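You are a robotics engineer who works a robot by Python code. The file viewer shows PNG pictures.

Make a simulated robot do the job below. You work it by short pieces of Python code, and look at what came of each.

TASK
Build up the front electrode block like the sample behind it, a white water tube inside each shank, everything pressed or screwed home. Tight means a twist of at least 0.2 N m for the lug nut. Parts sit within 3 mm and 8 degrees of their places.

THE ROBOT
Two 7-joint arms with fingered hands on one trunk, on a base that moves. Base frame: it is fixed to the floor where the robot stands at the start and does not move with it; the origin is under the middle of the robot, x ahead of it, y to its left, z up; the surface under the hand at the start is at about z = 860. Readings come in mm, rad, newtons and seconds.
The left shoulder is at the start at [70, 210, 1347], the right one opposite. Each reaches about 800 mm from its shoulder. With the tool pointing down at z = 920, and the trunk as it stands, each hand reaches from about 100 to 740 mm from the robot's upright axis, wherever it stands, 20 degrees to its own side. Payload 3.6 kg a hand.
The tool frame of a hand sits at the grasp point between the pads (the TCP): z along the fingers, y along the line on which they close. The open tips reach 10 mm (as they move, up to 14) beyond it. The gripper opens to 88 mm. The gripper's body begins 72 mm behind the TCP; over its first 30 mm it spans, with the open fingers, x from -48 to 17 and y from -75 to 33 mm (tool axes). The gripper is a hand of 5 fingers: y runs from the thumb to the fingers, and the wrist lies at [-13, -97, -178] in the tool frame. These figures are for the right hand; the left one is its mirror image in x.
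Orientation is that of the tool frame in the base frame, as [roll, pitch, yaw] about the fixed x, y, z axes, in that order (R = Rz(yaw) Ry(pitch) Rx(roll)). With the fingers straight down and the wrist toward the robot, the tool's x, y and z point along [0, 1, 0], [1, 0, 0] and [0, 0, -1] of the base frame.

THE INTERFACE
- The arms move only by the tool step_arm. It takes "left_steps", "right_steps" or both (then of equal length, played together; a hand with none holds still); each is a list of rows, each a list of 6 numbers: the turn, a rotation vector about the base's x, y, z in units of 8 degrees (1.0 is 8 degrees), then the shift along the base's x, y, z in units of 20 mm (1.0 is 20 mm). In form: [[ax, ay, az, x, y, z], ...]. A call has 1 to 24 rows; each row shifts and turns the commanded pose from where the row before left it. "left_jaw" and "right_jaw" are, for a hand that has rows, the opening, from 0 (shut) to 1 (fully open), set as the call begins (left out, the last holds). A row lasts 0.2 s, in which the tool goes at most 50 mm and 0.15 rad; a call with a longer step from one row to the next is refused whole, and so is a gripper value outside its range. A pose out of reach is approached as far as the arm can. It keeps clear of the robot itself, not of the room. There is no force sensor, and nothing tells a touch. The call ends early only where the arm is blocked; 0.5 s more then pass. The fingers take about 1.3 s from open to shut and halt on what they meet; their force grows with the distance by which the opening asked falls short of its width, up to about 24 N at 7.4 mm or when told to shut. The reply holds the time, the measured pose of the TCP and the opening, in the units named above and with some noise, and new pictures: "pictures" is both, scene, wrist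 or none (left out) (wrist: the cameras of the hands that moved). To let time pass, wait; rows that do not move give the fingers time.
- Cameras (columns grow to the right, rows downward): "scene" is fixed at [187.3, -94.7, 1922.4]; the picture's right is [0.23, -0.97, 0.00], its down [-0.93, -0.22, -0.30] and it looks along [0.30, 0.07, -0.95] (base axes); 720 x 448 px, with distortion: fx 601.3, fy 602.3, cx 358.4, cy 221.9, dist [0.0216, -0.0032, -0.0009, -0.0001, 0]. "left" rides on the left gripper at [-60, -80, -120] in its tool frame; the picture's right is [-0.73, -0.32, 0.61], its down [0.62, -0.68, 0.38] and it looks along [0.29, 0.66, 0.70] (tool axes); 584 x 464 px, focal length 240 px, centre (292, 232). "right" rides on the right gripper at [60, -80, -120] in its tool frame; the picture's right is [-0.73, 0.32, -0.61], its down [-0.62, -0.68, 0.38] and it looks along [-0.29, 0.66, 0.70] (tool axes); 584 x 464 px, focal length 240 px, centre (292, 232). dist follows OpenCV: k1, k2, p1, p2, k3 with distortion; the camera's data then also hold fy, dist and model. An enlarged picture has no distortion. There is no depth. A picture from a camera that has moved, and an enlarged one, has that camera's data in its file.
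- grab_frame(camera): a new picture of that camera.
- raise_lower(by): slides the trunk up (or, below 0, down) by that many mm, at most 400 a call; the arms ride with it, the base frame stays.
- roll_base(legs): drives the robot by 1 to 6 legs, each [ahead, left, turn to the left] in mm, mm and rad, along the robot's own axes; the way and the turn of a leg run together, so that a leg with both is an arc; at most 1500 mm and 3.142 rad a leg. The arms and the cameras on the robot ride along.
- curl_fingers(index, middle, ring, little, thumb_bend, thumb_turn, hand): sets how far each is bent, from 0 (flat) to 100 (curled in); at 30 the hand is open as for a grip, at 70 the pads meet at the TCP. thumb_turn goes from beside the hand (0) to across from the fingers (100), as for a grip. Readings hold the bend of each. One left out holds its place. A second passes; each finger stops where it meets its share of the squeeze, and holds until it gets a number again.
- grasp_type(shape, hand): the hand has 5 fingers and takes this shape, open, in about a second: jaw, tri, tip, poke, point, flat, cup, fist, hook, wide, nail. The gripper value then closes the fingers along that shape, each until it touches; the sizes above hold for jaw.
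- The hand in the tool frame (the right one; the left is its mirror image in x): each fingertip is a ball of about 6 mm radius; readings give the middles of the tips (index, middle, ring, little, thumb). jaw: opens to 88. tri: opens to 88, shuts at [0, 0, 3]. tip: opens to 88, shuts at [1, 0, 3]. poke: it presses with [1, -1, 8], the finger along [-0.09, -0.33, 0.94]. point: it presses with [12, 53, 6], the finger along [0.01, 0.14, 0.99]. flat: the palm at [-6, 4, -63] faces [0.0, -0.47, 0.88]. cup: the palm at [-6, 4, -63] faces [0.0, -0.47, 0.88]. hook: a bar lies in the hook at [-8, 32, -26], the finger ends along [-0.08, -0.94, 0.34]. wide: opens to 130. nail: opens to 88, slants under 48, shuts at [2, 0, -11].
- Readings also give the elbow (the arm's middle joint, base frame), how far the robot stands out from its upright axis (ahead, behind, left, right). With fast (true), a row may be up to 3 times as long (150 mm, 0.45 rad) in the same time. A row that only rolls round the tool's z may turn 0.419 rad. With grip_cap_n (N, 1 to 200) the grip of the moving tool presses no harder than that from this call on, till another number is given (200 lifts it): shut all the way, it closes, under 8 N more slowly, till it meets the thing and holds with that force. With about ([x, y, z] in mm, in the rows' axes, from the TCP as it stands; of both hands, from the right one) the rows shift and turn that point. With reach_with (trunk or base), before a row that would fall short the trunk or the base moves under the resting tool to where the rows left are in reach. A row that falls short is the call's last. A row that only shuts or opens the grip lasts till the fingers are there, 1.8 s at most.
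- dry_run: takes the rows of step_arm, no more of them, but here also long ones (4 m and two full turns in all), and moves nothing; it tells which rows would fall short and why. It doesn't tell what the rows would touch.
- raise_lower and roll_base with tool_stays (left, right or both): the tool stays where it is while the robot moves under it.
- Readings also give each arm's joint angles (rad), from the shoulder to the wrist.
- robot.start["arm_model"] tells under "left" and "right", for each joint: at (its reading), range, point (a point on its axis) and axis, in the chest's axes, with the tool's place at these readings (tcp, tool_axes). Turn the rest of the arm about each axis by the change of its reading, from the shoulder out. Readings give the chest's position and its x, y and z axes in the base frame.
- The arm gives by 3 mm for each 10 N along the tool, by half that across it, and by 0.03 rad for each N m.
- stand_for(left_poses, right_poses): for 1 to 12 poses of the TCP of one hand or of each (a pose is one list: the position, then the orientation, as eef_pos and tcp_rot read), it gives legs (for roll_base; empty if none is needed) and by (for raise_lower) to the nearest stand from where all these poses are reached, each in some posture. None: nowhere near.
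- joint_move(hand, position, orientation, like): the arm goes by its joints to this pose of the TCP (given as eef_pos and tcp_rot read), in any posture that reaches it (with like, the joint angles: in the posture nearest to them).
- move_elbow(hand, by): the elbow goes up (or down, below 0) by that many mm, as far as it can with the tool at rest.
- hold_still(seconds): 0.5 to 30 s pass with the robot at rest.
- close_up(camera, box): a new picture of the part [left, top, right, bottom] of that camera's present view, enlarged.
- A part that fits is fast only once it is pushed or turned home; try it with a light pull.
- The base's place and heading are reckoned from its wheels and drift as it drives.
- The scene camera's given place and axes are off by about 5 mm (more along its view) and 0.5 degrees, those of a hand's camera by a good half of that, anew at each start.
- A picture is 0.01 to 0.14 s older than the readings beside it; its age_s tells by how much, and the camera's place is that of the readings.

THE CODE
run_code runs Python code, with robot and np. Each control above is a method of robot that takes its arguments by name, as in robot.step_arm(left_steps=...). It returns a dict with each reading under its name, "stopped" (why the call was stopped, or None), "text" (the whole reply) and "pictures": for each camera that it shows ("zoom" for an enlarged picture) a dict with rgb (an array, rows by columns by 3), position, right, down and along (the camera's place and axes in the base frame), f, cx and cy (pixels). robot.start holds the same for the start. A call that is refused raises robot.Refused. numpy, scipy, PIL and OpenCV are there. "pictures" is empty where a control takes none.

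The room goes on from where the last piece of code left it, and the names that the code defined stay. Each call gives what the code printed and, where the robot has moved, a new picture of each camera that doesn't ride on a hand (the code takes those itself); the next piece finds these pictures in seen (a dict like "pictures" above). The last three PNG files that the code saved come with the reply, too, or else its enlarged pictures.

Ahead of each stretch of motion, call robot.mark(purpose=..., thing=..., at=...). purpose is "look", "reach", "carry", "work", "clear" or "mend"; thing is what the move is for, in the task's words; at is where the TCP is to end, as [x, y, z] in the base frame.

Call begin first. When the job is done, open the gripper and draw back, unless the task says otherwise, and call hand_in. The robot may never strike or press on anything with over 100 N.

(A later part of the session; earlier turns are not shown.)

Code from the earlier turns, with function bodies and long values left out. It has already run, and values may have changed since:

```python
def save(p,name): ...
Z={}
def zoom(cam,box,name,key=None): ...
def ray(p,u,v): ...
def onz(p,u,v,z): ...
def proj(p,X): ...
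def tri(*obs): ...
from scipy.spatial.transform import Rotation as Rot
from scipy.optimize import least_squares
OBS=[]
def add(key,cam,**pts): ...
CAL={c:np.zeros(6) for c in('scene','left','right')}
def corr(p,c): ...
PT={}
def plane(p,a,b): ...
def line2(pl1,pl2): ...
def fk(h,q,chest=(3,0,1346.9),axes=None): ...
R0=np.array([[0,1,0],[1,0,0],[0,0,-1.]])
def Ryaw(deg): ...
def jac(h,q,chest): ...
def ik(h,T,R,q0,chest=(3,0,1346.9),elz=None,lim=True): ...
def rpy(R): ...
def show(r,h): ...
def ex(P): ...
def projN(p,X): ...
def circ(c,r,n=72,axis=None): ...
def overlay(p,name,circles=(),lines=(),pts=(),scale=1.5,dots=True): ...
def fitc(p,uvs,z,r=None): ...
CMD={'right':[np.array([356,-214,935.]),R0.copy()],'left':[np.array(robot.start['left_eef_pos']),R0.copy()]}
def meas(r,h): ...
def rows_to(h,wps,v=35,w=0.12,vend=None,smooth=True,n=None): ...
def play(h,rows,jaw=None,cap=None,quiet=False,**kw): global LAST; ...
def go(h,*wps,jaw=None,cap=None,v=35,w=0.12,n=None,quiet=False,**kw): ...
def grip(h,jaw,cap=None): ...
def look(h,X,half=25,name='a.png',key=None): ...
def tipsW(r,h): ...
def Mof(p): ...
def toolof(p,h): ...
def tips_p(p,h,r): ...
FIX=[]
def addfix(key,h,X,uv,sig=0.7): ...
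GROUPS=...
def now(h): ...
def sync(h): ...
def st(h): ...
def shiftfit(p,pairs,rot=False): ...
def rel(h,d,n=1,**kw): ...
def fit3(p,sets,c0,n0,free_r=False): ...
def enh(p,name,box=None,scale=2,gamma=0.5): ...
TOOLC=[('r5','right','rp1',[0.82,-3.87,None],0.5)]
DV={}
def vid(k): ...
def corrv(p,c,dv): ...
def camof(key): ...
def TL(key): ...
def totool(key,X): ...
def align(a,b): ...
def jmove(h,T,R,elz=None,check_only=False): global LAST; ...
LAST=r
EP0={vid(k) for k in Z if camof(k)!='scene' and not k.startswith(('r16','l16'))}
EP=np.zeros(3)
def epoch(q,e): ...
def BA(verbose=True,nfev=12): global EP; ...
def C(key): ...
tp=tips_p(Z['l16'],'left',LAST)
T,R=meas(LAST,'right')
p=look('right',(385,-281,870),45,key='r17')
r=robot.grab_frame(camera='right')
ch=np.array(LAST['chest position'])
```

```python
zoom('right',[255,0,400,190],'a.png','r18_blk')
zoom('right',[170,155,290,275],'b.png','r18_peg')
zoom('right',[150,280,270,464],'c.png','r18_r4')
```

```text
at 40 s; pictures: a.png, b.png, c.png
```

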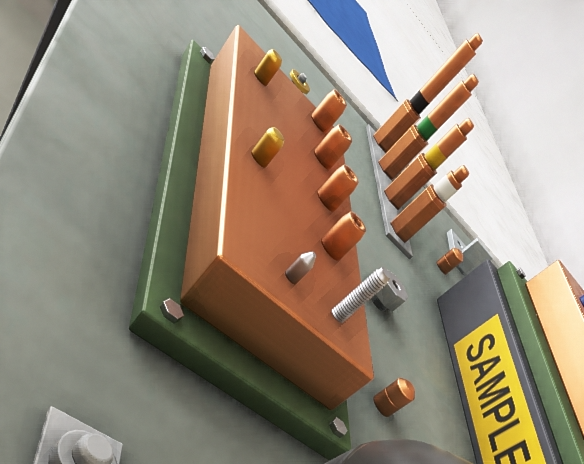

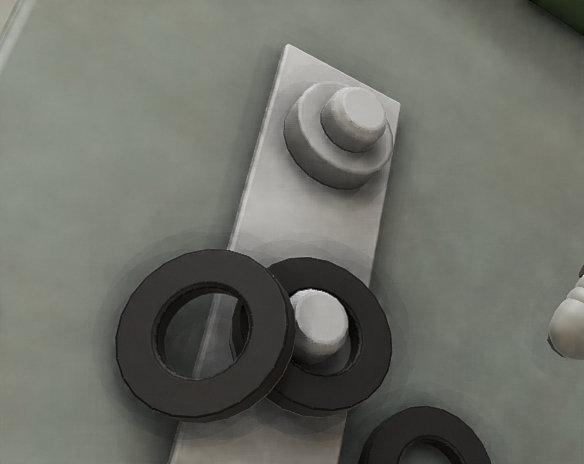

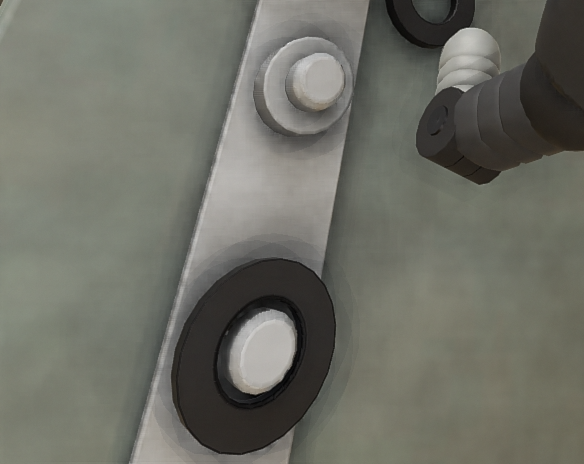

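```python
add('r18_blk','right',bFR=(173,309),bBR=(340,426),cFR=(219,256),cBR=(374,378),stud=(386,274),pin=(314,254),s4=(358,222),s3=(351,174),s2=(345,131),s1=(341,96),pR=(278,133),pB=(277,54),cap2=(409,388),tk=(480,36),tg=(476,78),ty=(471,122),tw=(465,169),cFL=(238,26))
add('r18_peg','right',rp1=(361,108),rs1=(401,104),rs2=(288,43),rp2=(322,316))
add('r18_r4','right',rp3=(321,78),rp4=(266,350))
TOOLC[0]=('r5','right','rp1',[0.82,-3.87,None],3.0)
src=None
for n in BA(nfev=20): print(n,PT[n].round(1),end='; ')
```

```text
scene [-0.12  0.57 -0.19] [ 7.23 -2.26  5.01]
left [-0.3   0.09  0.17] [ 0.44 -2.67 -3.68]
right [-0.12 -0.06  0.19] [ 1.4   0.75 -8.03]
epoch [ 0.03 -0.61] -0.06111860366179467
  view [ 263.7 -241.3  997.5] [ 0.  0. -0.] [-0.46  0.21 -0.45]
  view [ 273.7 -160.  1009.8] [ 0.  0. -0.] [ 0.13  1.44 -0.24]
  view [ 275.1 -154.5  990.2] [ 0. -0. -0.] [ 0.22 -0.43 -0.35]
  view [ 275.8 -155.7 1056. ] [-0.02  0.    0.  ] [ 0.73  0.52 -0.8 ]
  view [ 276.6 -157.4 1012.7] [ 0.01 -0.   -0.01] [0.5  0.31 0.69]
  view [ 276.8 -156.3  989.7] [-0.  0.  0.] [ 0.6  -0.3   0.34]
  view [ 299.5 -265.4 1010.6] [ 0.02 -0.    0.01] [-0.13  0.52  0.16]
  view [ 299.5 -265.3 1010.7] [ 0. -0.  0.] [0.13 0.07 0.  ]
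  view [ 299.6 -331.  1003.1] [-0.02  0.01 -0.  ] [ 0.43 -0.39 -0.84]
  view [ 299.6 -262.2 1010.3] [-0.    0.   -0.01] [-0.59 -1.37  0.45]
  view [ 329.7 -218.5  983.2] [ 0.01 -0.02 -0.02] [-0.45 -0.04  0.73]
  view [ 416.7  160.6 1337.7] [-0.01 -0.01  0.03] [0.43 0.42 0.22]
  view [ 416.7  289.1 1337.4] [ 0.01  0.02 -0.03] [-0.73  0.01  0.03]
  view [ 418.3  -93.  1102.9] [-0.01  0.    0.02] [-1.37 -0.8  -0.02]
rms 0.5817447929840682 fix [ 0.63 -0.4  -0.26 -0.13  0.3  -0.44 -0.56  0.15 -0.14 -0.64  1.34 -0.11 -0.28  0.36  0.57 -0.63]
SbBL [776.7 118.1 926. ]; SbBR [ 765.3 -143.7  926. ]; SbFR [ 665.6 -138.7  926. ]; Sblue [697.   65.2 976.5]; ScFR [ 670.9 -129.6  948.9]; Sg [ 747.1   85.7 1062.2]; Sk [ 743.9   -7.4 1076.9]; Snut [ 740.1 -109.2  976.6]; Sred [693.  -29.1 975.5]; Sw [ 746.5   39.3 1031.1]; Sy [ 742.  -54. 1046.]; bBL [487.4 130.5 875.1]; bBR [ 476.5 -131.3  875. ]; bFL [387.4 134.8 875.1]; bFR [ 376.3 -127.1  875. ]; blue [ 467.8 -205.3  887.1]; cBR [ 472.7 -121.6  899.5]; cFL [391.2 124.7 899.4]; cFR [ 381.  -117.   899.5]; cap1 [690.8 217.8 879.7]; cap2 [541.1 -64.9 879.7]; cap3 [ 693.3 -205.5  879.7]; cap4 [ 481.9 -347.5  879.7]; h1 [743.4 304.7 865. ]; h2 [738.1 275.1 865. ]; lg1 [758.8 317.7 865. ]; lg2 [732.1 322.  865. ]; nut [558.7  51.7 877.8]; pB [407.1  78.1 914.6]; pR [403.3 -17.3 914.6]; pin [419.8 -96.  914.5]; red [ 594.9 -171.   887.1]; rk1 [ 568.5 -199.7  877.9]; rp1 [ 352.5 -215.2  877.4]; rp2 [ 350.7 -261.9  877.5]; rp3 [ 348.2 -309.1  877.5]; rp4 [ 346.5 -355.9  877.5]; rs1 [ 367.2 -196.1  862.9]; rs2 [ 339.4 -194.7  862.8]; rs4 [ 332.2 -375.5  862.9]; s1 [458.1  99.  918.5]; s2 [456.1  51.9 918.5]; s3 [454.    4.6 918.5]; s4 [452.1 -42.2 918.5]; st1 [626.4 169.  862.8]; st2 [593.4 170.3 862.9]; st3 [601.3 374.5 862.9]; stud [450.  -97.2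 928.1]; t1 [ 552.5 -223.7  903.9]; t2 [ 550.7 -268.9  903.9]; t3 [ 548.6 -313.6  903.9]; t4 [ 546.9 -358.7  903.9]; tg [614.5 298.8 959.3]; tk [616.4 353.5 974.5]; tw [610.1 189.5 929. ]; ty [612.1 244.2 944.1]; w1 [497.  279.1 862.9]; w2 [495.8 239.5 862.9]; w3 [468.5 240.7 862.8]; w4 [470.  279.7 862.9]; wpeg [483.2 259.7 874.6];
at 40 s; pictures: none, as the robot has not moved
```

```python
def ontoolx(key,u,v,x,axis=0):
    T,R=TL(key); o,d=ray(C(key),u,v); o=R.T@(o-T); d=R.T@d; return o+d*(x-o[axis])/d[axis]
def TL(key):
    h=camof(key); q=corrv(Z[key],np.zeros(6),DV.get(vid(key)))
    return toolof(epoch(q,EP) if vid(key) in EP0 else q,h)
print('thumb knuckle',ontoolx('r18_r4',437,119,8),'thumb tip',ontoolx('r18_r4',470,52,0))
print('index joint',ontoolx('r18',322,210,7),'mid joint',ontoolx('r17',725/1.5,205/1.5,0))
pts=np.array([(385,210),(455,238),(502,310),(506,385),(470,445),(400,468),(325,430),(286,340),(300,262),(340,222)])/1.5
c,e=fitc(C('r17'),pts,864); print(c,e,totool('r17',[c[0],c[1],864]),TL('r17')[0])
c2,e=fitc(C('r16_rings'),[(397,272),(432,290),(446,327),(432,368),(396,386),(360,368),(348,330),(362,289)],864); print(c2,e)
p=C('r17')
overlay(p,'a.png',circles=[((c[0],c[1],864),14),((c[0],c[1],860),14)]+[(TL('r17')[0]+TL('r17')[1]@np.array(t),5.5,p['along']) for t in np.array(LAST['right_fingertips'])[[0,4]]])
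```

```text
thumb knuckle [  8.   -45.32 -22.22] thumb tip [  0.   -23.09  -9.06]
index joint [  7.    40.22 -29.16] mid joint [  0.     0.56 -29.56]
[ 383.01 -279.46   14.02] 0.22218878593712077 [ 2.85 -0.87 18.48] [ 385.94 -279.72  882.49]
[ 382.86 -279.73   13.85] 0.4149503368202563
at 40 s; pictures: a.png
```

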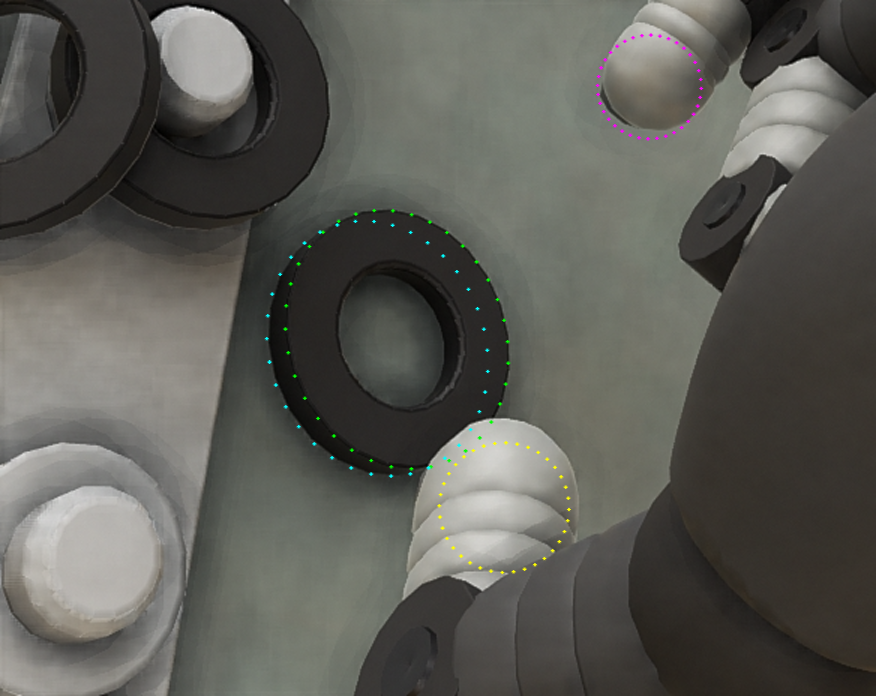

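```python
r=go('right',(382.8,-279.4,868),(382.8,-279.4,853.8),v=10); st('right'); print(r['right_fingertips'])
p=look('right',(383,-279.5,864),40,key='r19',name='a.png')
r=grip('right',0,cap=5); st('right')
p=look('right',(383,-279.5,864),40,key='r20',name='b.png')
```

```text
right cmd [ 382.8 -279.4  853.8] meas [ 384.  -278.4  856.1] err [1.2 1.  2.3] rot err [ 0.28 -0.17 -0.04] w 38.3 elb [93.0, -314.1, 1144.3] t 41.8
  actual [ 383.29 -279.13  854.56] off [0.49 0.27 0.76] rot [ 0.3  -0.19 -0.1 ]
[[0.6, 25.2, -10.9], [-6.8, -3.2, -40.0], [-21.1, -6.1, -47.2], [-30.5, -7.5, -52.4], [-0.4, -25.7, -11.4]]
right cmd [ 382.8 -279.4  853.8] meas [ 384.4 -278.3  856. ] err [1.6 1.1 2.2] rot err [ 0.28 -0.17 -0.04] w 22.9 elb [91.5, -314.0, 1147.6] t 42.8
  tips [[1.8, 15.8, -10.0], [-6.8, -3.2, -40.0], [-21.1, -6.1, -47.2], [-30.5, -7.5, -52.4], [2.0, -20.4, -11.1]]
  actual [ 383.69 -279.05  854.51] off [0.89 0.35 0.71] rot [ 0.24 -0.2  -0.09]
at 43 s; pictures: scene, a.png, b.png
```

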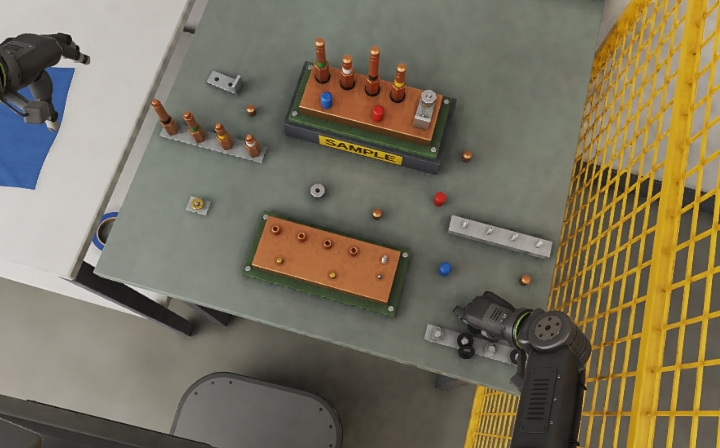

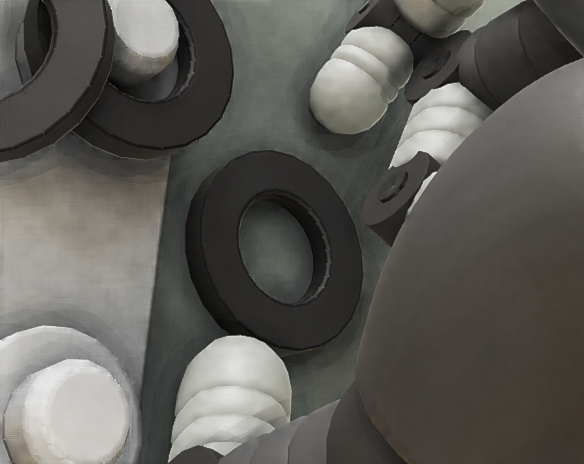

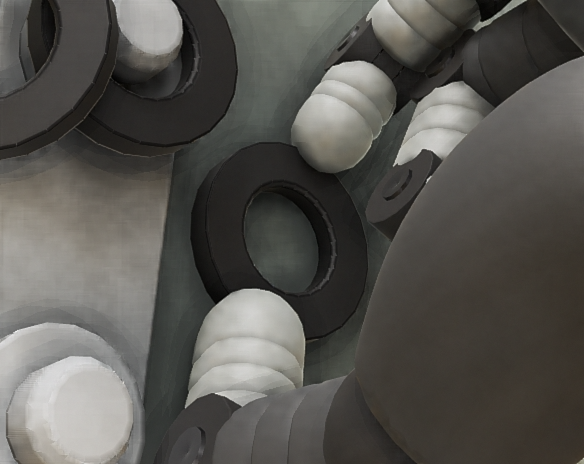

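```python
robot.mark(purpose='carry',thing='black seal ring 3',at=[458,99,897])
r=rel('right',(0,0,8),n=1); st('right'); print(r['right_fingertips'])
p=look('right',(383,-279.5,870),40,key='r21',name='a.png')
```

```text
right cmd [ 382.8 -279.4  861.8] meas [ 384.  -279.8  861.6] err [ 1.2 -0.4 -0.2] rot err [ 0.19 -0.08 -0.04] w 19.9 elb [90.8, -317.5, 1145.1] t 43.6
  actual [ 383.29 -278.68  862.08] off [0.49 0.72 0.28] rot [-0.01 -0.13 -0.03]
[[1.8, 15.8, -10.0], [-7.2, -2.6, -45.1], [-19.7, -5.8, -51.1], [-30.3, -7.0, -56.1], [1.7, -18.1, -11.3]]
at 44 s; pictures: scene, a.png
```

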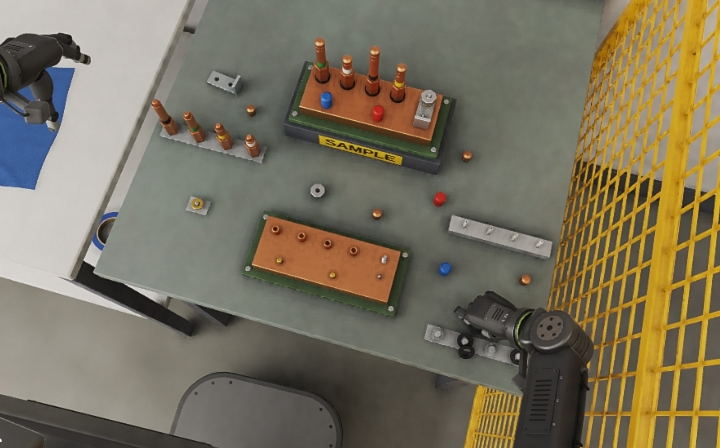

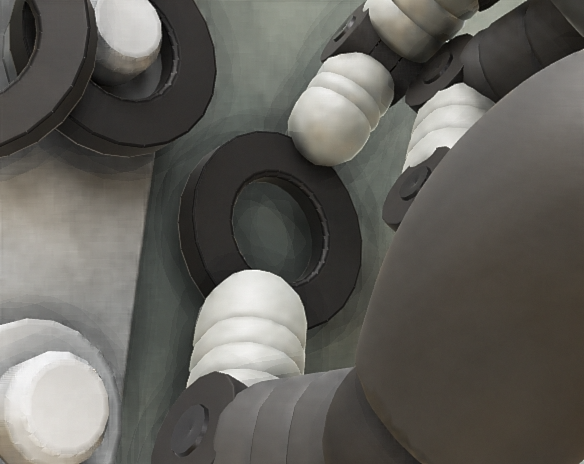

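```python
enh(Z['r21'],'a.png',(150,100,400,350),3,0.55)
p=C('r21')
top=[(262,132),(215,153),(194,205),(200,260),(340,180),(361,240),(352,295),(320,324)]
inn=[(262,170),(232,210),(240,255),(310,195),(329,240),(318,281)]
bot=[(180,215),(188,268),(186,180)]
c,n,e=fit3(p,[(top,14,0),(inn,8.2,0),(bot,14,-4)],(383,-279,872),(0,0,1)); print(c,n,e,totool('r21',c))
overlay(p,'b.png',circles=[(c,14,n),(c-4*n,14,n),(c,8.2,n)])
qn=np.array(LAST['right_joint angles']); CH=np.array([2.4,129,1347.5])
for T,y in [((458,99,930),0),((458,99,930),20),((452,-42,930),0),((452,-42,930),20),((346,-356,865),0),((547,-359,895),0),((547,-359,895),-20)]:
    q,e,el=ik('right',np.array(T),Ryaw(y),qn,chest=CH); print(T,y,q,round(e,1),el.round())
```

```text
[ 381.46 -279.22  869.38] [-0.03 -0.01  1.  ] 0.5323631890047533 [ 1.48 -1.19 -7.31]
(458, 99, 930) 0 [-0.05 -0.29 -0.31  1.82 -0.44 -1.22  0.23] 0.0 [  83.   14. 1055.]
(458, 99, 930) 20 [-0.02 -0.2  -0.27  1.84 -0.12 -1.23 -0.14] 0.0 [  93.  -13. 1048.]
(452, -42, 930) 0 [-0.09 -0.16  0.02  1.99 -0.11 -1.25 -0.09] 0.0 [  71.  -33. 1043.]
(452, -42, 930) 20 [-0.06  0.08 -0.04  1.96  0.25 -1.28 -0.28] 0.0 [  81. -104. 1041.]
(346, -356, 865) 0 [-0.37  0.46  0.52  1.61  0.9  -0.93 -0.57] 0.0 [  -5. -230. 1088.]
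(547, -359, 895) 0 [ 0.36  0.66 -0.04  1.01  0.88 -0.85 -0.41] 0.0 [ 182. -268. 1130.]
(547, -359, 895) -20 [ 0.32  0.48  0.19  1.13  0.38 -0.92 -0.  ] 0.0 [ 182. -227. 1101.]
at 44 s; pictures: a.png, b.png
```

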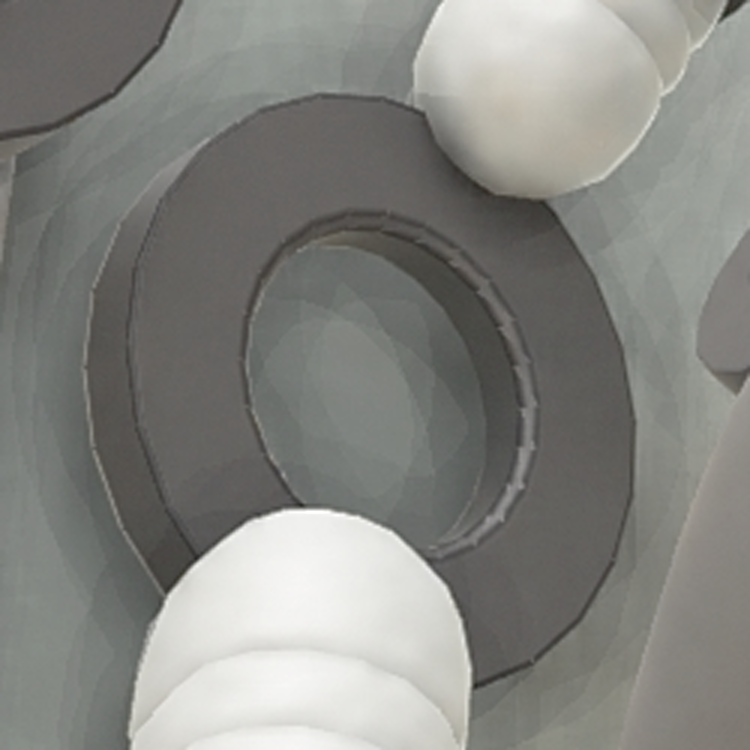

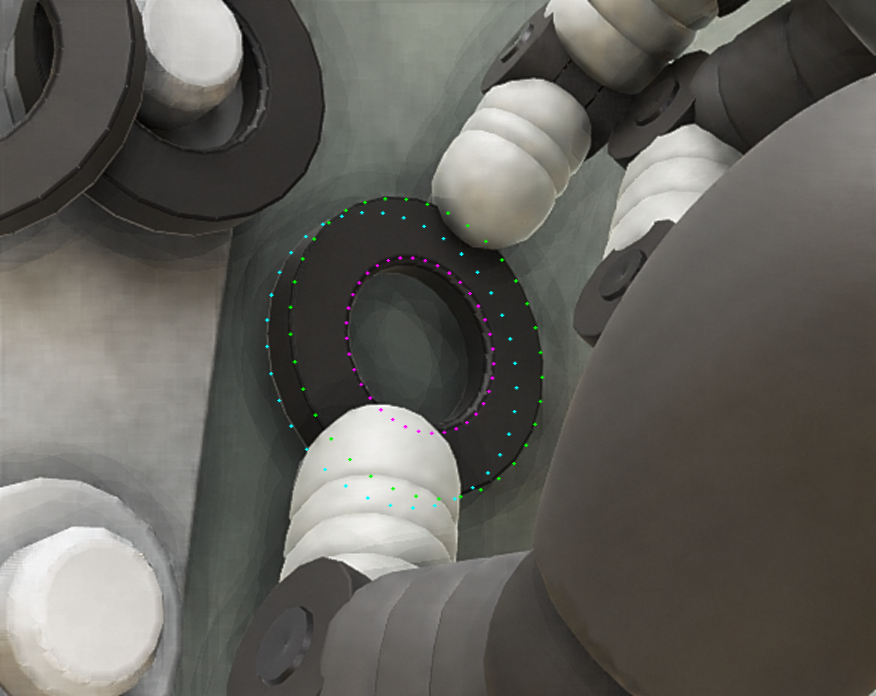

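```python
robot.mark(purpose='carry',thing='black seal ring 3',at=[453,-44,897])
held=np.array([1.5,-1.2,-3.3])
s4=PT['s4']; tgt=s4+[0,0,5]-R0@held
r=go('right',((384,-278,885),Ryaw(66)),((398,-225,925),Ryaw(45)),((430,-120,937),Ryaw(14)),((tgt[0],tgt[1]-6,932),Ryaw(0)),(tgt,R0),v=32,w=0.13); st('right'); print(r['right_fingertips'])
p=look('right',s4+[0,0,4],40,key='r22',name='a.png')
r2=robot.grab_frame(camera='right'); Z['r22f']=r2['pictures']['right']; save(Z['r22f'],'b.png')
```

```text
right cmd [453.33 -43.75 920.18] meas [452.5 -42.  919.3] err [-0.83  1.75 -0.88] rot err [-0.34 -0.15  0.01] w 17.3 elb [83.6, -163.5, 1052.4] t 47.4
  actual [452.13 -42.9  918.69] off [-1.19  0.85 -1.49] rot [-0.19 -0.28 -0.15]
[[2.6, 13.5, -9.4], [-7.3, -2.5, -48.5], [-20.6, -4.0, -53.4], [-31.3, -5.0, -58.0], [1.7, -18.1, -11.3]]
at 47 s; pictures: scene, a.png, b.png
```

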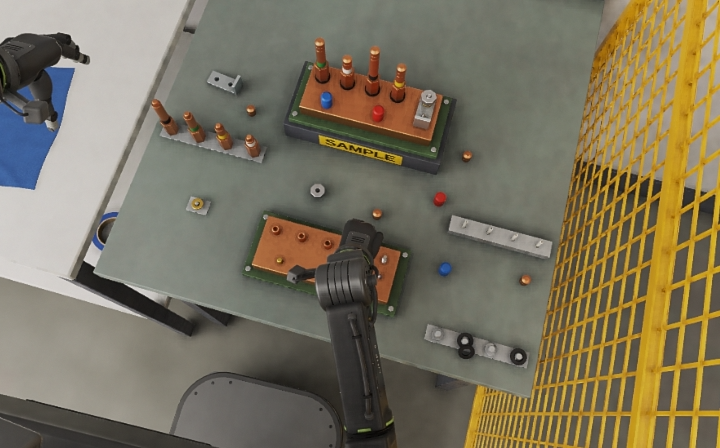

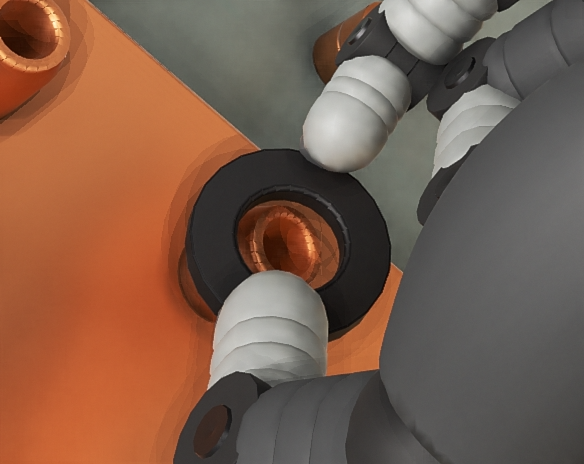

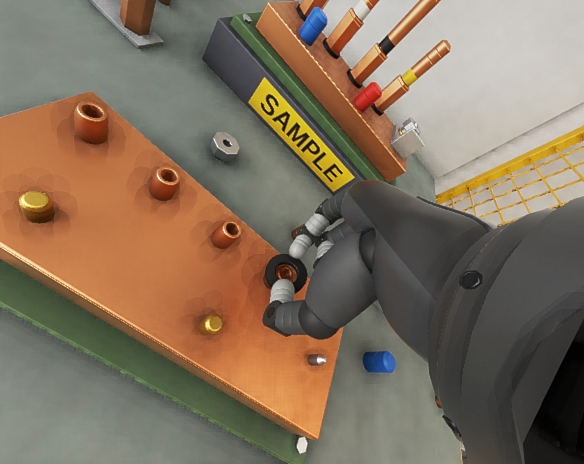

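```python
enh(Z['r22'],'a.png',(160,110,410,360),3,0.55)
zoom('right',[10,80,250,260],'c.png','r22_b')
p=C('r22')
top=[(270,149),(222,167),(195,205),(191,250),(207,295),(360,183),(386,225),(388,275),(365,318)]
inn=[(285,185),(246,203),(234,235),(243,265),(325,198),(349,230),(345,268)]
for n0 in [(0,0,1),(-.2,.4,1),(0,-.4,1)]:
    c,n,e=fit3(p,[(top,14,0),(inn,8.2,0)],(452,-42,925),n0); print(c,n,e,totool('r22',c))
print(onz(p,287,243,918.5),onz(p,25,31,918.5),PT['s4'],PT['s3'])
overlay(p,'b.png',circles=[(c,14,n),(c-4*n,14,n),(c,8.2,n),(PT['s4'],6),(PT['s3'],6)])
```

```text
[450.21 -41.9  923.42] [-0.1   0.37  0.92] 0.3015759228514696 [ 0.98 -1.9  -4.74]
[450.21 -41.9  923.42] [-0.1   0.37  0.92] 0.3015752428056828 [ 0.98 -1.9  -4.74]
[450.21 -41.9  923.42] [-0.1   0.37  0.92] 0.30157553036168494 [ 0.98 -1.9  -4.74]
[452.74 -43.71 918.5 ] [453.81   2.81 918.5 ] [452.13 -42.25 918.48] [453.98   4.63 918.47]
at 47 s; pictures: a.png, c.png, b.png
```

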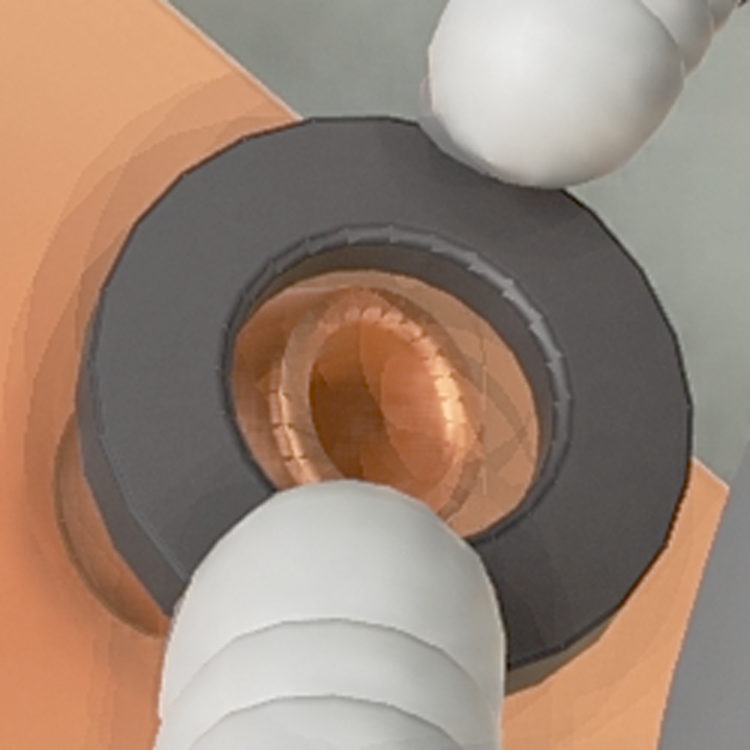

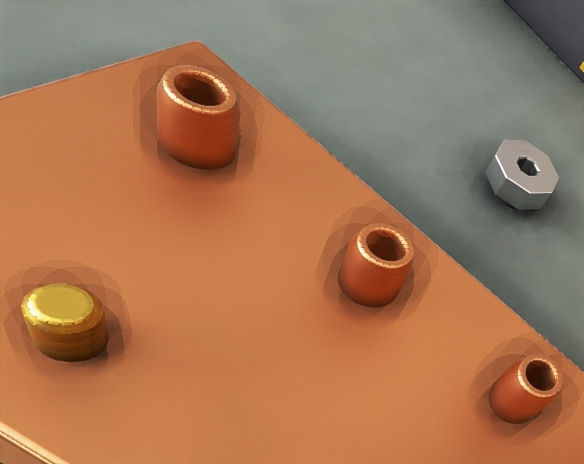

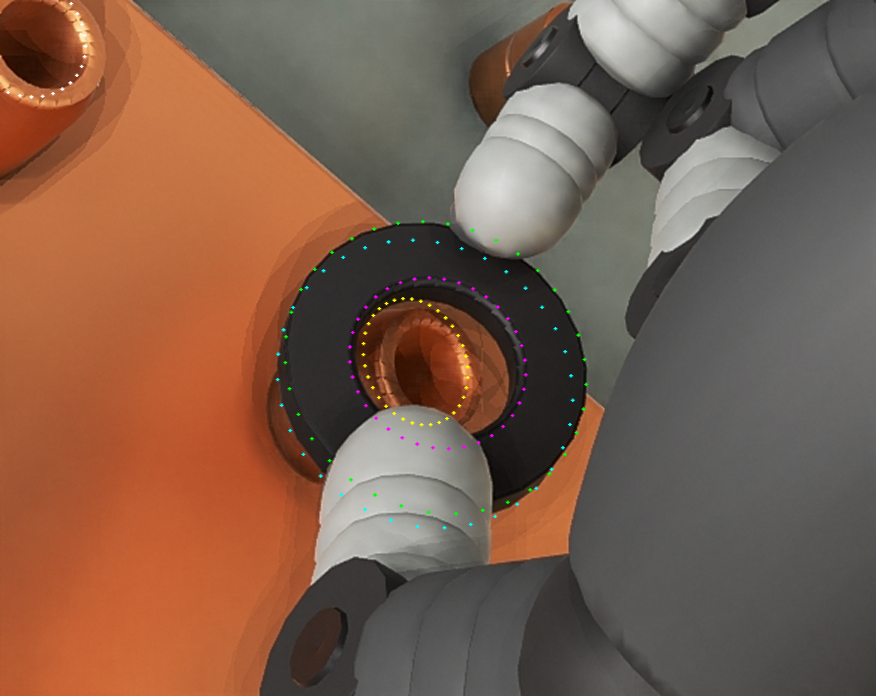

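```python
add('r22_b','right',s1=(199,88),s2=(387,245),s3=(541,376),pB=(59,303),nut=(528,166))
add('r22','right',s4=(287,243))
add('r22f','right',pR=(213,322),pin=(325,360),cFR=(318,438))
c0=CMD['right'][0].copy()
r=go('right',c0+[2.0,-0.8,-0.5],c0+[2.1,-0.8,-7],v=3.5,n=3); st('right'); print(r['right_fingertips'])
p=look('right',PT['s4']+[0,0,-3],36,key='r23',name='a.png')
```

```text
right cmd [455.43 -44.55 913.18] meas [454.7 -43.6 914.3] err [-0.73  0.95  1.12] rot err [-0.34 -0.15  0.01] w 15.6 elb [90.7, -162.1, 1050.0] t 48.6
  actual [453.   -45.57 913.83] off [-2.42 -1.03  0.64] rot [-0.35 -0.18 -0.17]
[[3.1, 9.4, -11.9], [-7.3, -2.5, -48.5], [-20.6, -4.0, -53.4], [-31.3, -5.0, -58.0], [1.3, -17.1, -11.4]]
at 51 s; pictures: scene, a.png
```

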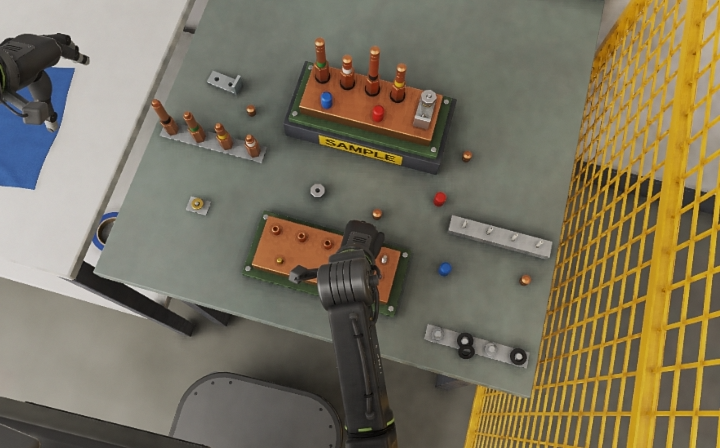

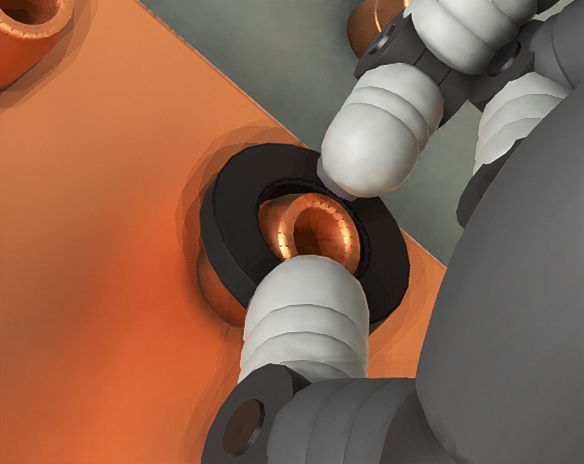

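```python
r=grip('right',0.36)
p=look('right',PT['s4']+[0,0,-6],36,key='r24',name='a.png')
```

```text
right cmd [455.43 -44.55 913.18] meas [455.3 -43.2 914.9] err [-0.13  1.35  1.72] rot err [-0.34 -0.15  0.01] w 31.1 elb [87.1, -161.6, 1050.1] t 53.9
  tips [[1.3, 22.6, -10.2], [-7.4, -2.4, -40.2], [-21.5, -5.5, -46.7], [-29.4, -6.7, -51.5], [0.2, -22.9, -12.1]]
at 54 s; pictures: scene, a.png
```

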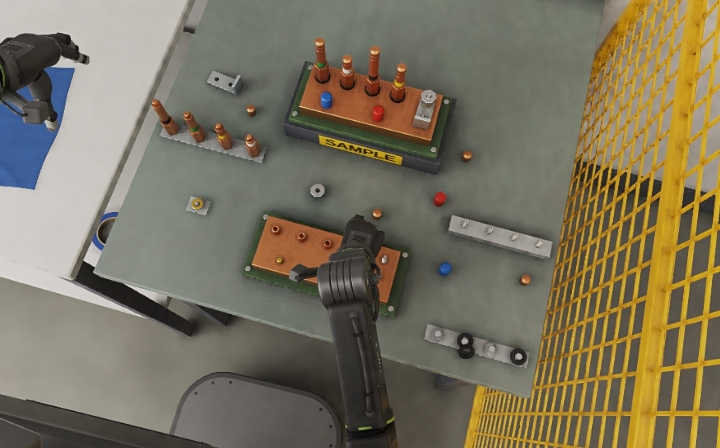

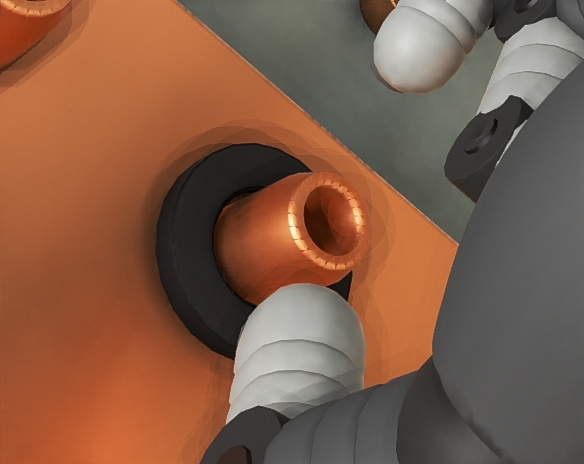

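```python
add('r24','right',s4=(330,221))
BA(verbose=False); print(CAL['right'],{k:PT[k].round(1) for k in('s1','s2','s3','s4','rp1','rp2','rp4','rs2','cFR')})
p=C('r24'); s4=PT['s4']
overlay(p,'a.png',circles=[((s4[0],s4[1],904),14),((s4[0],s4[1],900),14),(s4,6)])
p=C('r18_peg')
top=[(215,249),(265,272),(286,320),(275,370),(230,412),(185,417),(135,392),(116,345),(130,295),(170,260)]
c,n,e=fit3(p,[(top,14,0),([(295,325),(280,378),(280,282)],14,-4)],(333,-268,872),(-.6,-.2,.7)); print(c,n,e)
p=C('r16_rings')
top=[(200,294),(245,315),(266,355),(255,405),(200,434),(150,420),(121,370),(132,322),(165,299)]
c2,n2,e=fit3(p,[(top,14,0),([(271,350),(215,290),(250,310)],14,-4)],(333,-268,872),(-.6,-.2,.7)); print(c2,n2,e)
p=C('r7')
for uv in [(0,235),(150,335),(300,425)]: print('edge',onz(p,*uv,860))
zoom('scene',[415,315,545,400],'b.png','s24'); print(onz(C('s24'),345,215,872))
for uv in [(300,326),(440,367),(525,394)]: print('edge',onz(C('s0'),*uv,860))
```

```text
[-0.   -0.    0.    1.37  0.6  -9.32] {'s1': array([457.8,  98.3, 919.3]), 's2': array([455.8,  51.1, 919.3]), 's3': array([453.5,   3.9, 919.3]), 's4': array([451.8, -42.7, 919.3]), 'rp1': array([ 351.9, -215.6,  878.3]), 'rp2': array([ 350.1, -262.4,  878.3]), 'rp4': array([ 345.8, -356.4,  878.3]), 'rs2': array([ 338.9, -195.1,  863.6]), 'cFR': array([ 380.5, -117.5,  900.3])}
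[ 333.47 -267.97  870.73] [-0.63 -0.28  0.73] 0.30541014481121564
[ 332.56 -269.49  873.2 ] [-0.65 -0.18  0.74] 0.2079465616197993
edge [300.34 -92.46 860.  ]
edge [ 294.41 -174.62  860.  ]
edge [ 290.75 -291.12  860.  ]
[ 331.63 -288.    872.  ]
edge [312.08  20.33 860.  ]
edge [ 299.7  -231.31  860.  ]
edge [ 289.19 -379.83  860.  ]
at 54 s; pictures: a.png, b.png
```

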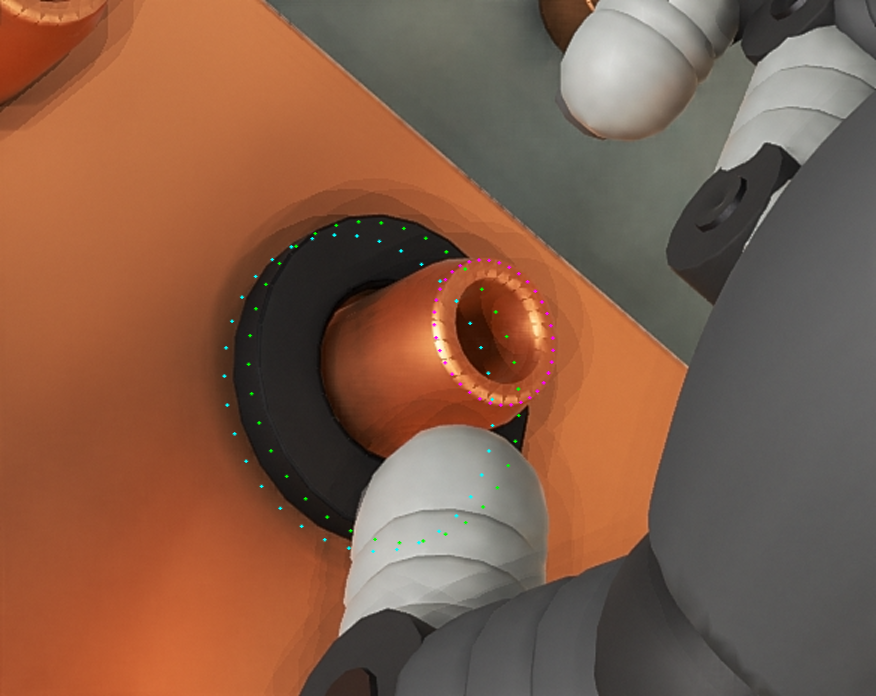

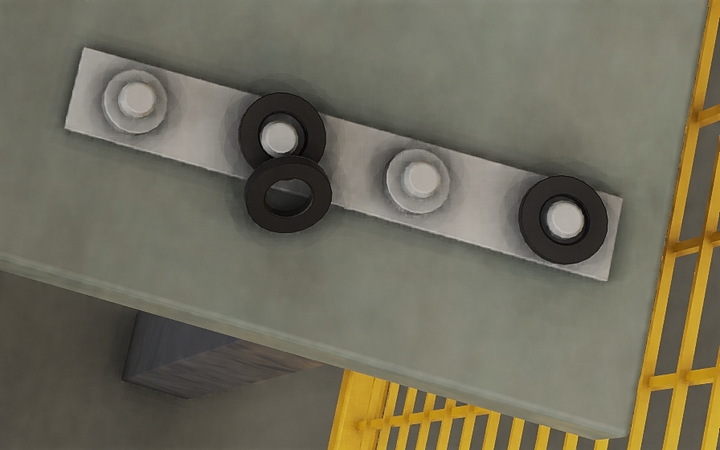

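```python
def Rp(pitch,yaw=0): return Rot.from_euler('z',yaw,degrees=True).as_matrix()@Rot.from_euler('y',-pitch,degrees=True).as_matrix()@R0
print(onz(C('s24'),288,197,873))
robot.mark(purpose='clear',thing='black seal ring 3',at=[453,-46,935])
c0=CMD['right'][0].copy()
rows=rows_to('right',[c0+[0,0,20],((420,-110,945),Rp(6)),((345,-245,922),Rp(20)),((329,-269,905),Rp(22))],v=40)
robot.mark(purpose='mend',thing='black seal ring 1',at=[329,-269,871])
r=play('right',rows)
r=robot.grasp_type(shape='poke',hand='right'); LAST=r; print(r['right_fingertips'],r['stands out']); st('right')
p=look('right',(331,-269,882),45,key='r25')
overlay(p,'a.png',circles=[((332,-269,873),14,(-.65,-.2,.73)),(PT['rp2'],4.5)]+[(t,5.5,t-p['position']) for t in np.array(tips_p(Z['r25'],'right',r))[[0]]])
```

```text
[ 332.89 -268.93  873.  ]
right cmd [ 329. -269.  905.] meas [ 332.9 -267.5  904.2] err [ 3.9  1.5 -0.8] rot err [-0.    0.14  0.07] w 31.2 elb [-87.0, -275.0, 1167.2] t 56.3
[[0.5, 5.4, 3.5], [-7.5, -3.5, -36.3], [-20.8, -5.6, -40.5], [-32.0, -7.2, -46.7], [9.9, 2.2, -33.2]] [560.0, 267.0, 487.0, 479.0]
  actual [ 332.41 -269.09  904.55] off [ 3.41 -0.09 -0.45] rot [-0.11  0.18 -0.06]
at 58 s; pictures: scene, a.png
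```

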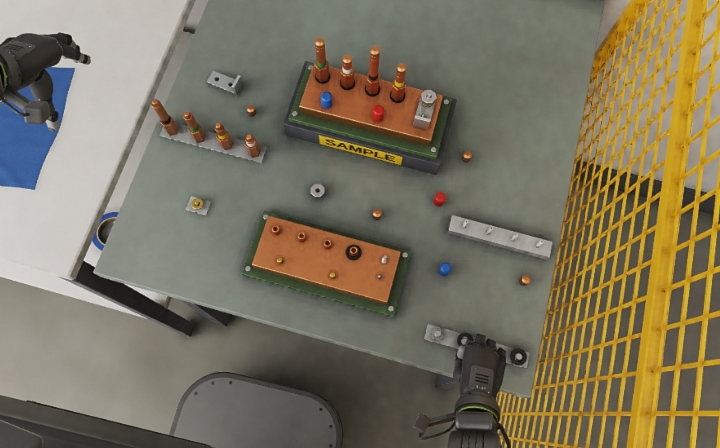

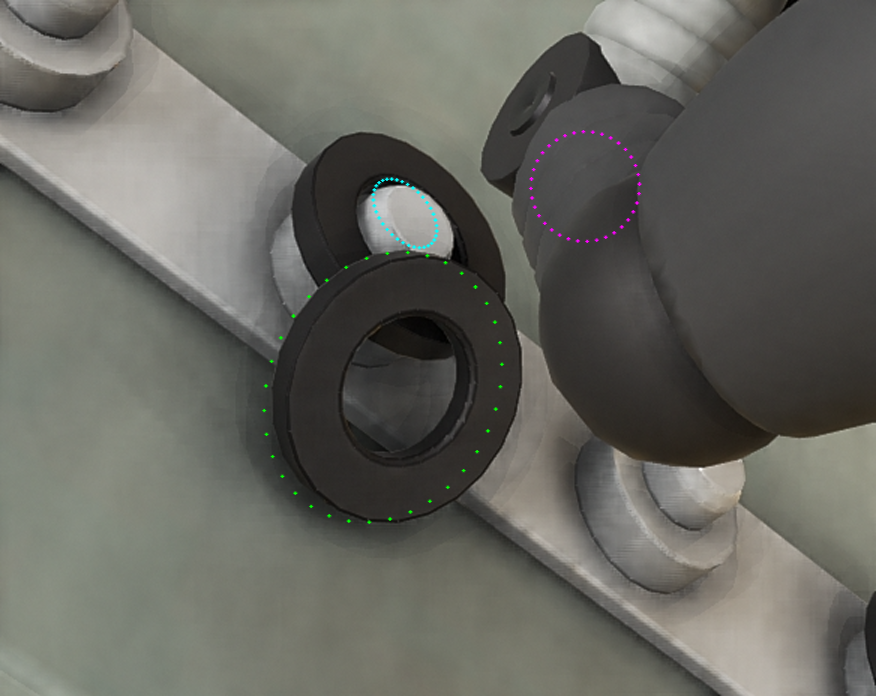

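```python
c0=CMD['right'][0].copy()
r=go('right',c0+[-8.0,-1.6,-16],c0+[-8.3,-1.6,-30],v=12); T,R=st('right'); print(T+R@np.array(r['right_fingertips'][0]),r['right_fingertips'][0])
p=look('right',(331,-269,872),40,key='r26')
overlay(p,'a.png',circles=[((332.5,-269,873),14,(-.65,-.2,.73)),(PT['rp2'],4.5)]+[(t,5.5,t-p['position']) for t in np.array(tips_p(Z['r26'],'right',r))[[0]]])
```

```text
right cmd [ 320.7 -270.6  875. ] meas [ 324.2 -270.3  874.6] err [ 3.5  0.3 -0.4] rot err [-0.    0.14  0.07] w 0.0 elb [-84.4, -274.6, 1160.0] t 59.3
  actual [ 324.19 -272.07  874.13] off [ 3.49 -1.47 -0.87] rot [-0.05  0.21  0.05]
[ 325.26 -269.97  871.44] [2.1, 0.0, 2.9]
at 59 s; pictures: scene, a.png
```

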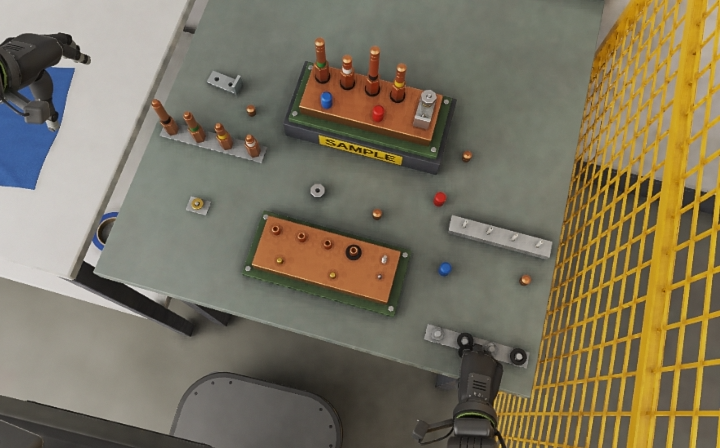

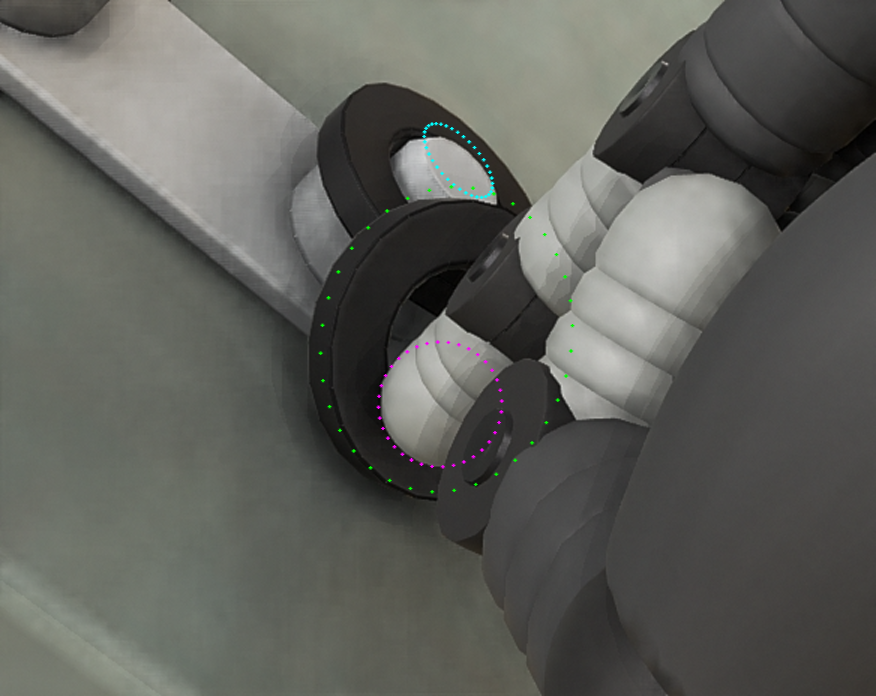

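```python
c0=CMD['right'][0].copy()
r=go('right',c0+[3.2,0.3,-1],c0+[2.5,0.5,-2.8],c0+[-1,0.8,-4.2],v=2.5,n=4); T,R=st('right'); print(T+R@np.array(r['right_fingertips'][0]),r['right_fingertips'][0])
p=look('right',(327,-269,868),40,key='r27')
overlay(p,'a.png',circles=[(PT['rp2'],4.5)]+[(t,5.5,t-p['position']) for t in np.array(tips_p(Z['r27'],'right',r))[[0]]])
```

```text
right cmd [ 319.7 -269.8  870.8] meas [ 321.9 -269.7  873.1] err [2.2 0.1 2.3] rot err [-0.11  0.02  0.01] w 0.0 elb [-83.0, -268.6, 1159.8] t 60.7
  actual [ 321.55 -272.04  872.37] off [ 1.85 -2.24  1.57] rot [-0.06  0.14  0.02]
[ 323.87 -269.64  870.6 ] [2.4, 1.5, 2.5]
at 61 s; pictures: scene, a.png
```

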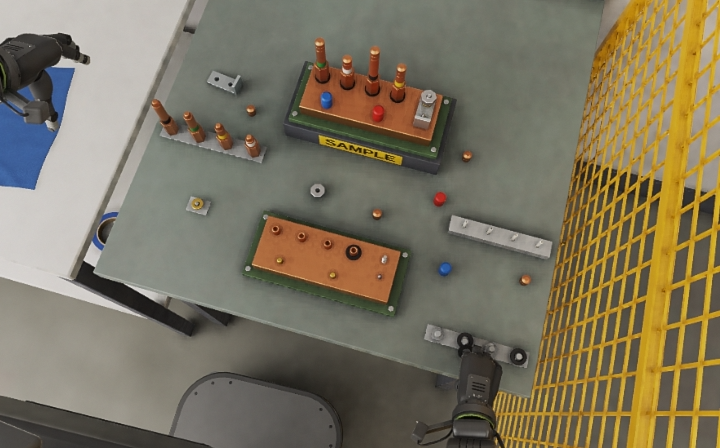

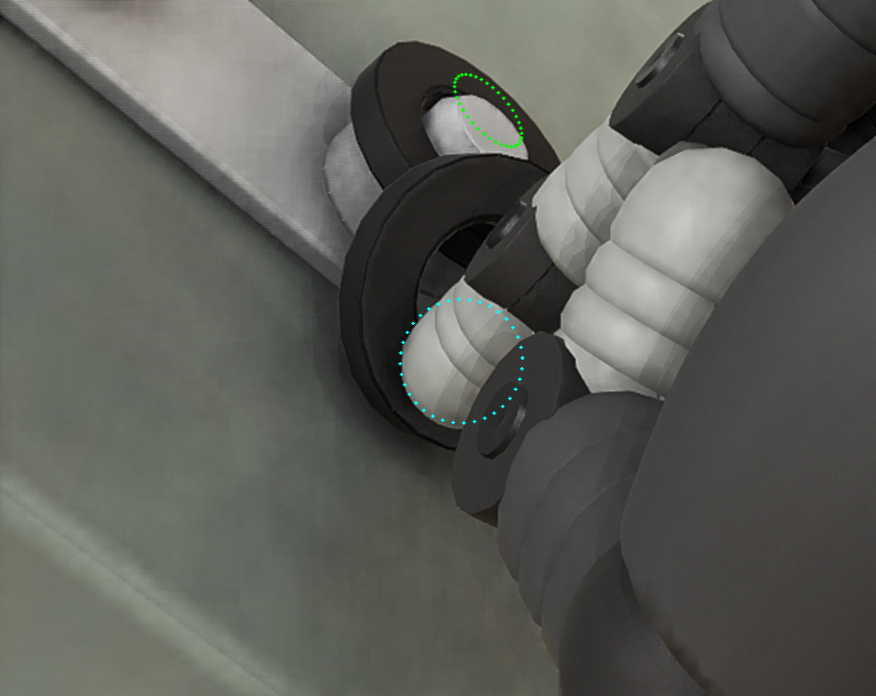

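```python
r=go('right',(320.7,-269.7,876),(325.8,-269.5,877),(325.8,-269.4,873.8),v=4,n=4); T,R=st('right'); print(T+R@np.array(r['right_fingertips'][0]),r['right_fingertips'][0])
p=look('right',(330,-269,869),40,key='r28')
overlay(p,'a.png',circles=[(PT['rp2'],4.5)]+[(t,5.5,t-p['position']) for t in np.array(tips_p(Z['r28'],'right',r))[[0]]])
```

```text
right cmd [ 325.8 -269.4  873.8] meas [ 326.  -269.6  875.6] err [ 0.2 -0.2  1.8] rot err [-0.    0.14  0.07] w 0.0 elb [-83.5, -271.6, 1157.5] t 62.4
  actual [ 326.19 -269.25  875.11] off [0.39 0.15 1.31] rot [-0.04  0.31  0.1 ]
[ 327.23 -267.35  872.51] [1.9, 0.0, 2.8]
at 62 s; pictures: scene, a.png
```

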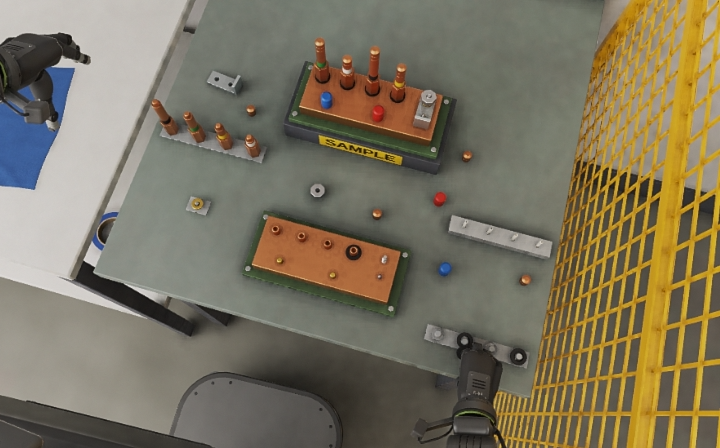

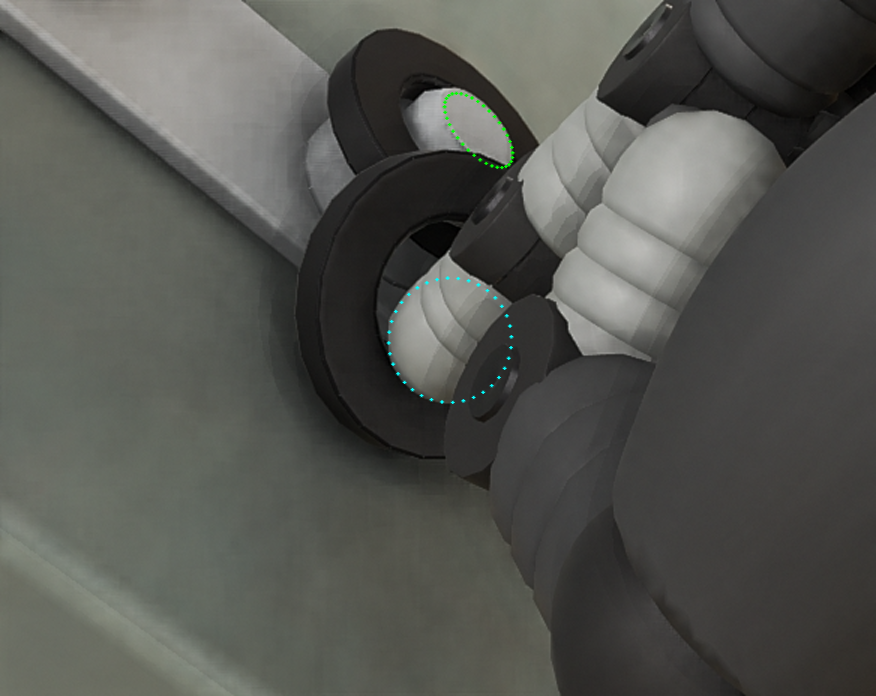

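```python
p=C('r28')
top=np.array([(455,165),(385,190),(338,250),(322,310),(335,385),(385,440),(430,457),(505,172)])/1.5
bot=np.array([(440,150),(365,172),(310,240),(296,300),(310,380)])/1.5
inn=np.array([(450,215),(400,238),(376,300),(385,345)])/1.5
c,n,e=fit3(p,[(top,14,0),(bot,14,-4),(inn,8.2,0)],(332,-268,872),(-.6,-.2,.7)); T,R=TL('r28'); b=T+R@np.array(LAST['right_fingertips'][0])
print(c,n,e,'ball',b,'n-dist',(b-c)@n,'inplane',(b-c)-n*((b-c)@n),'lowest',c[2]-4*n[2]-14*np.sqrt(1-n[2]**2))
enh(Z['r28'],'a.png',(170,0,420,330),2.5,0.55)
```

```text
[ 335.42 -268.02  869.74] [-0.62 -0.27  0.74] 0.8636140482494419 ball [ 327.23 -267.35  872.51] n-dist 6.928870275187502 inplane [-3.91  2.56 -2.33] lowest 857.3218402181177
at 62 s; pictures: a.png
```

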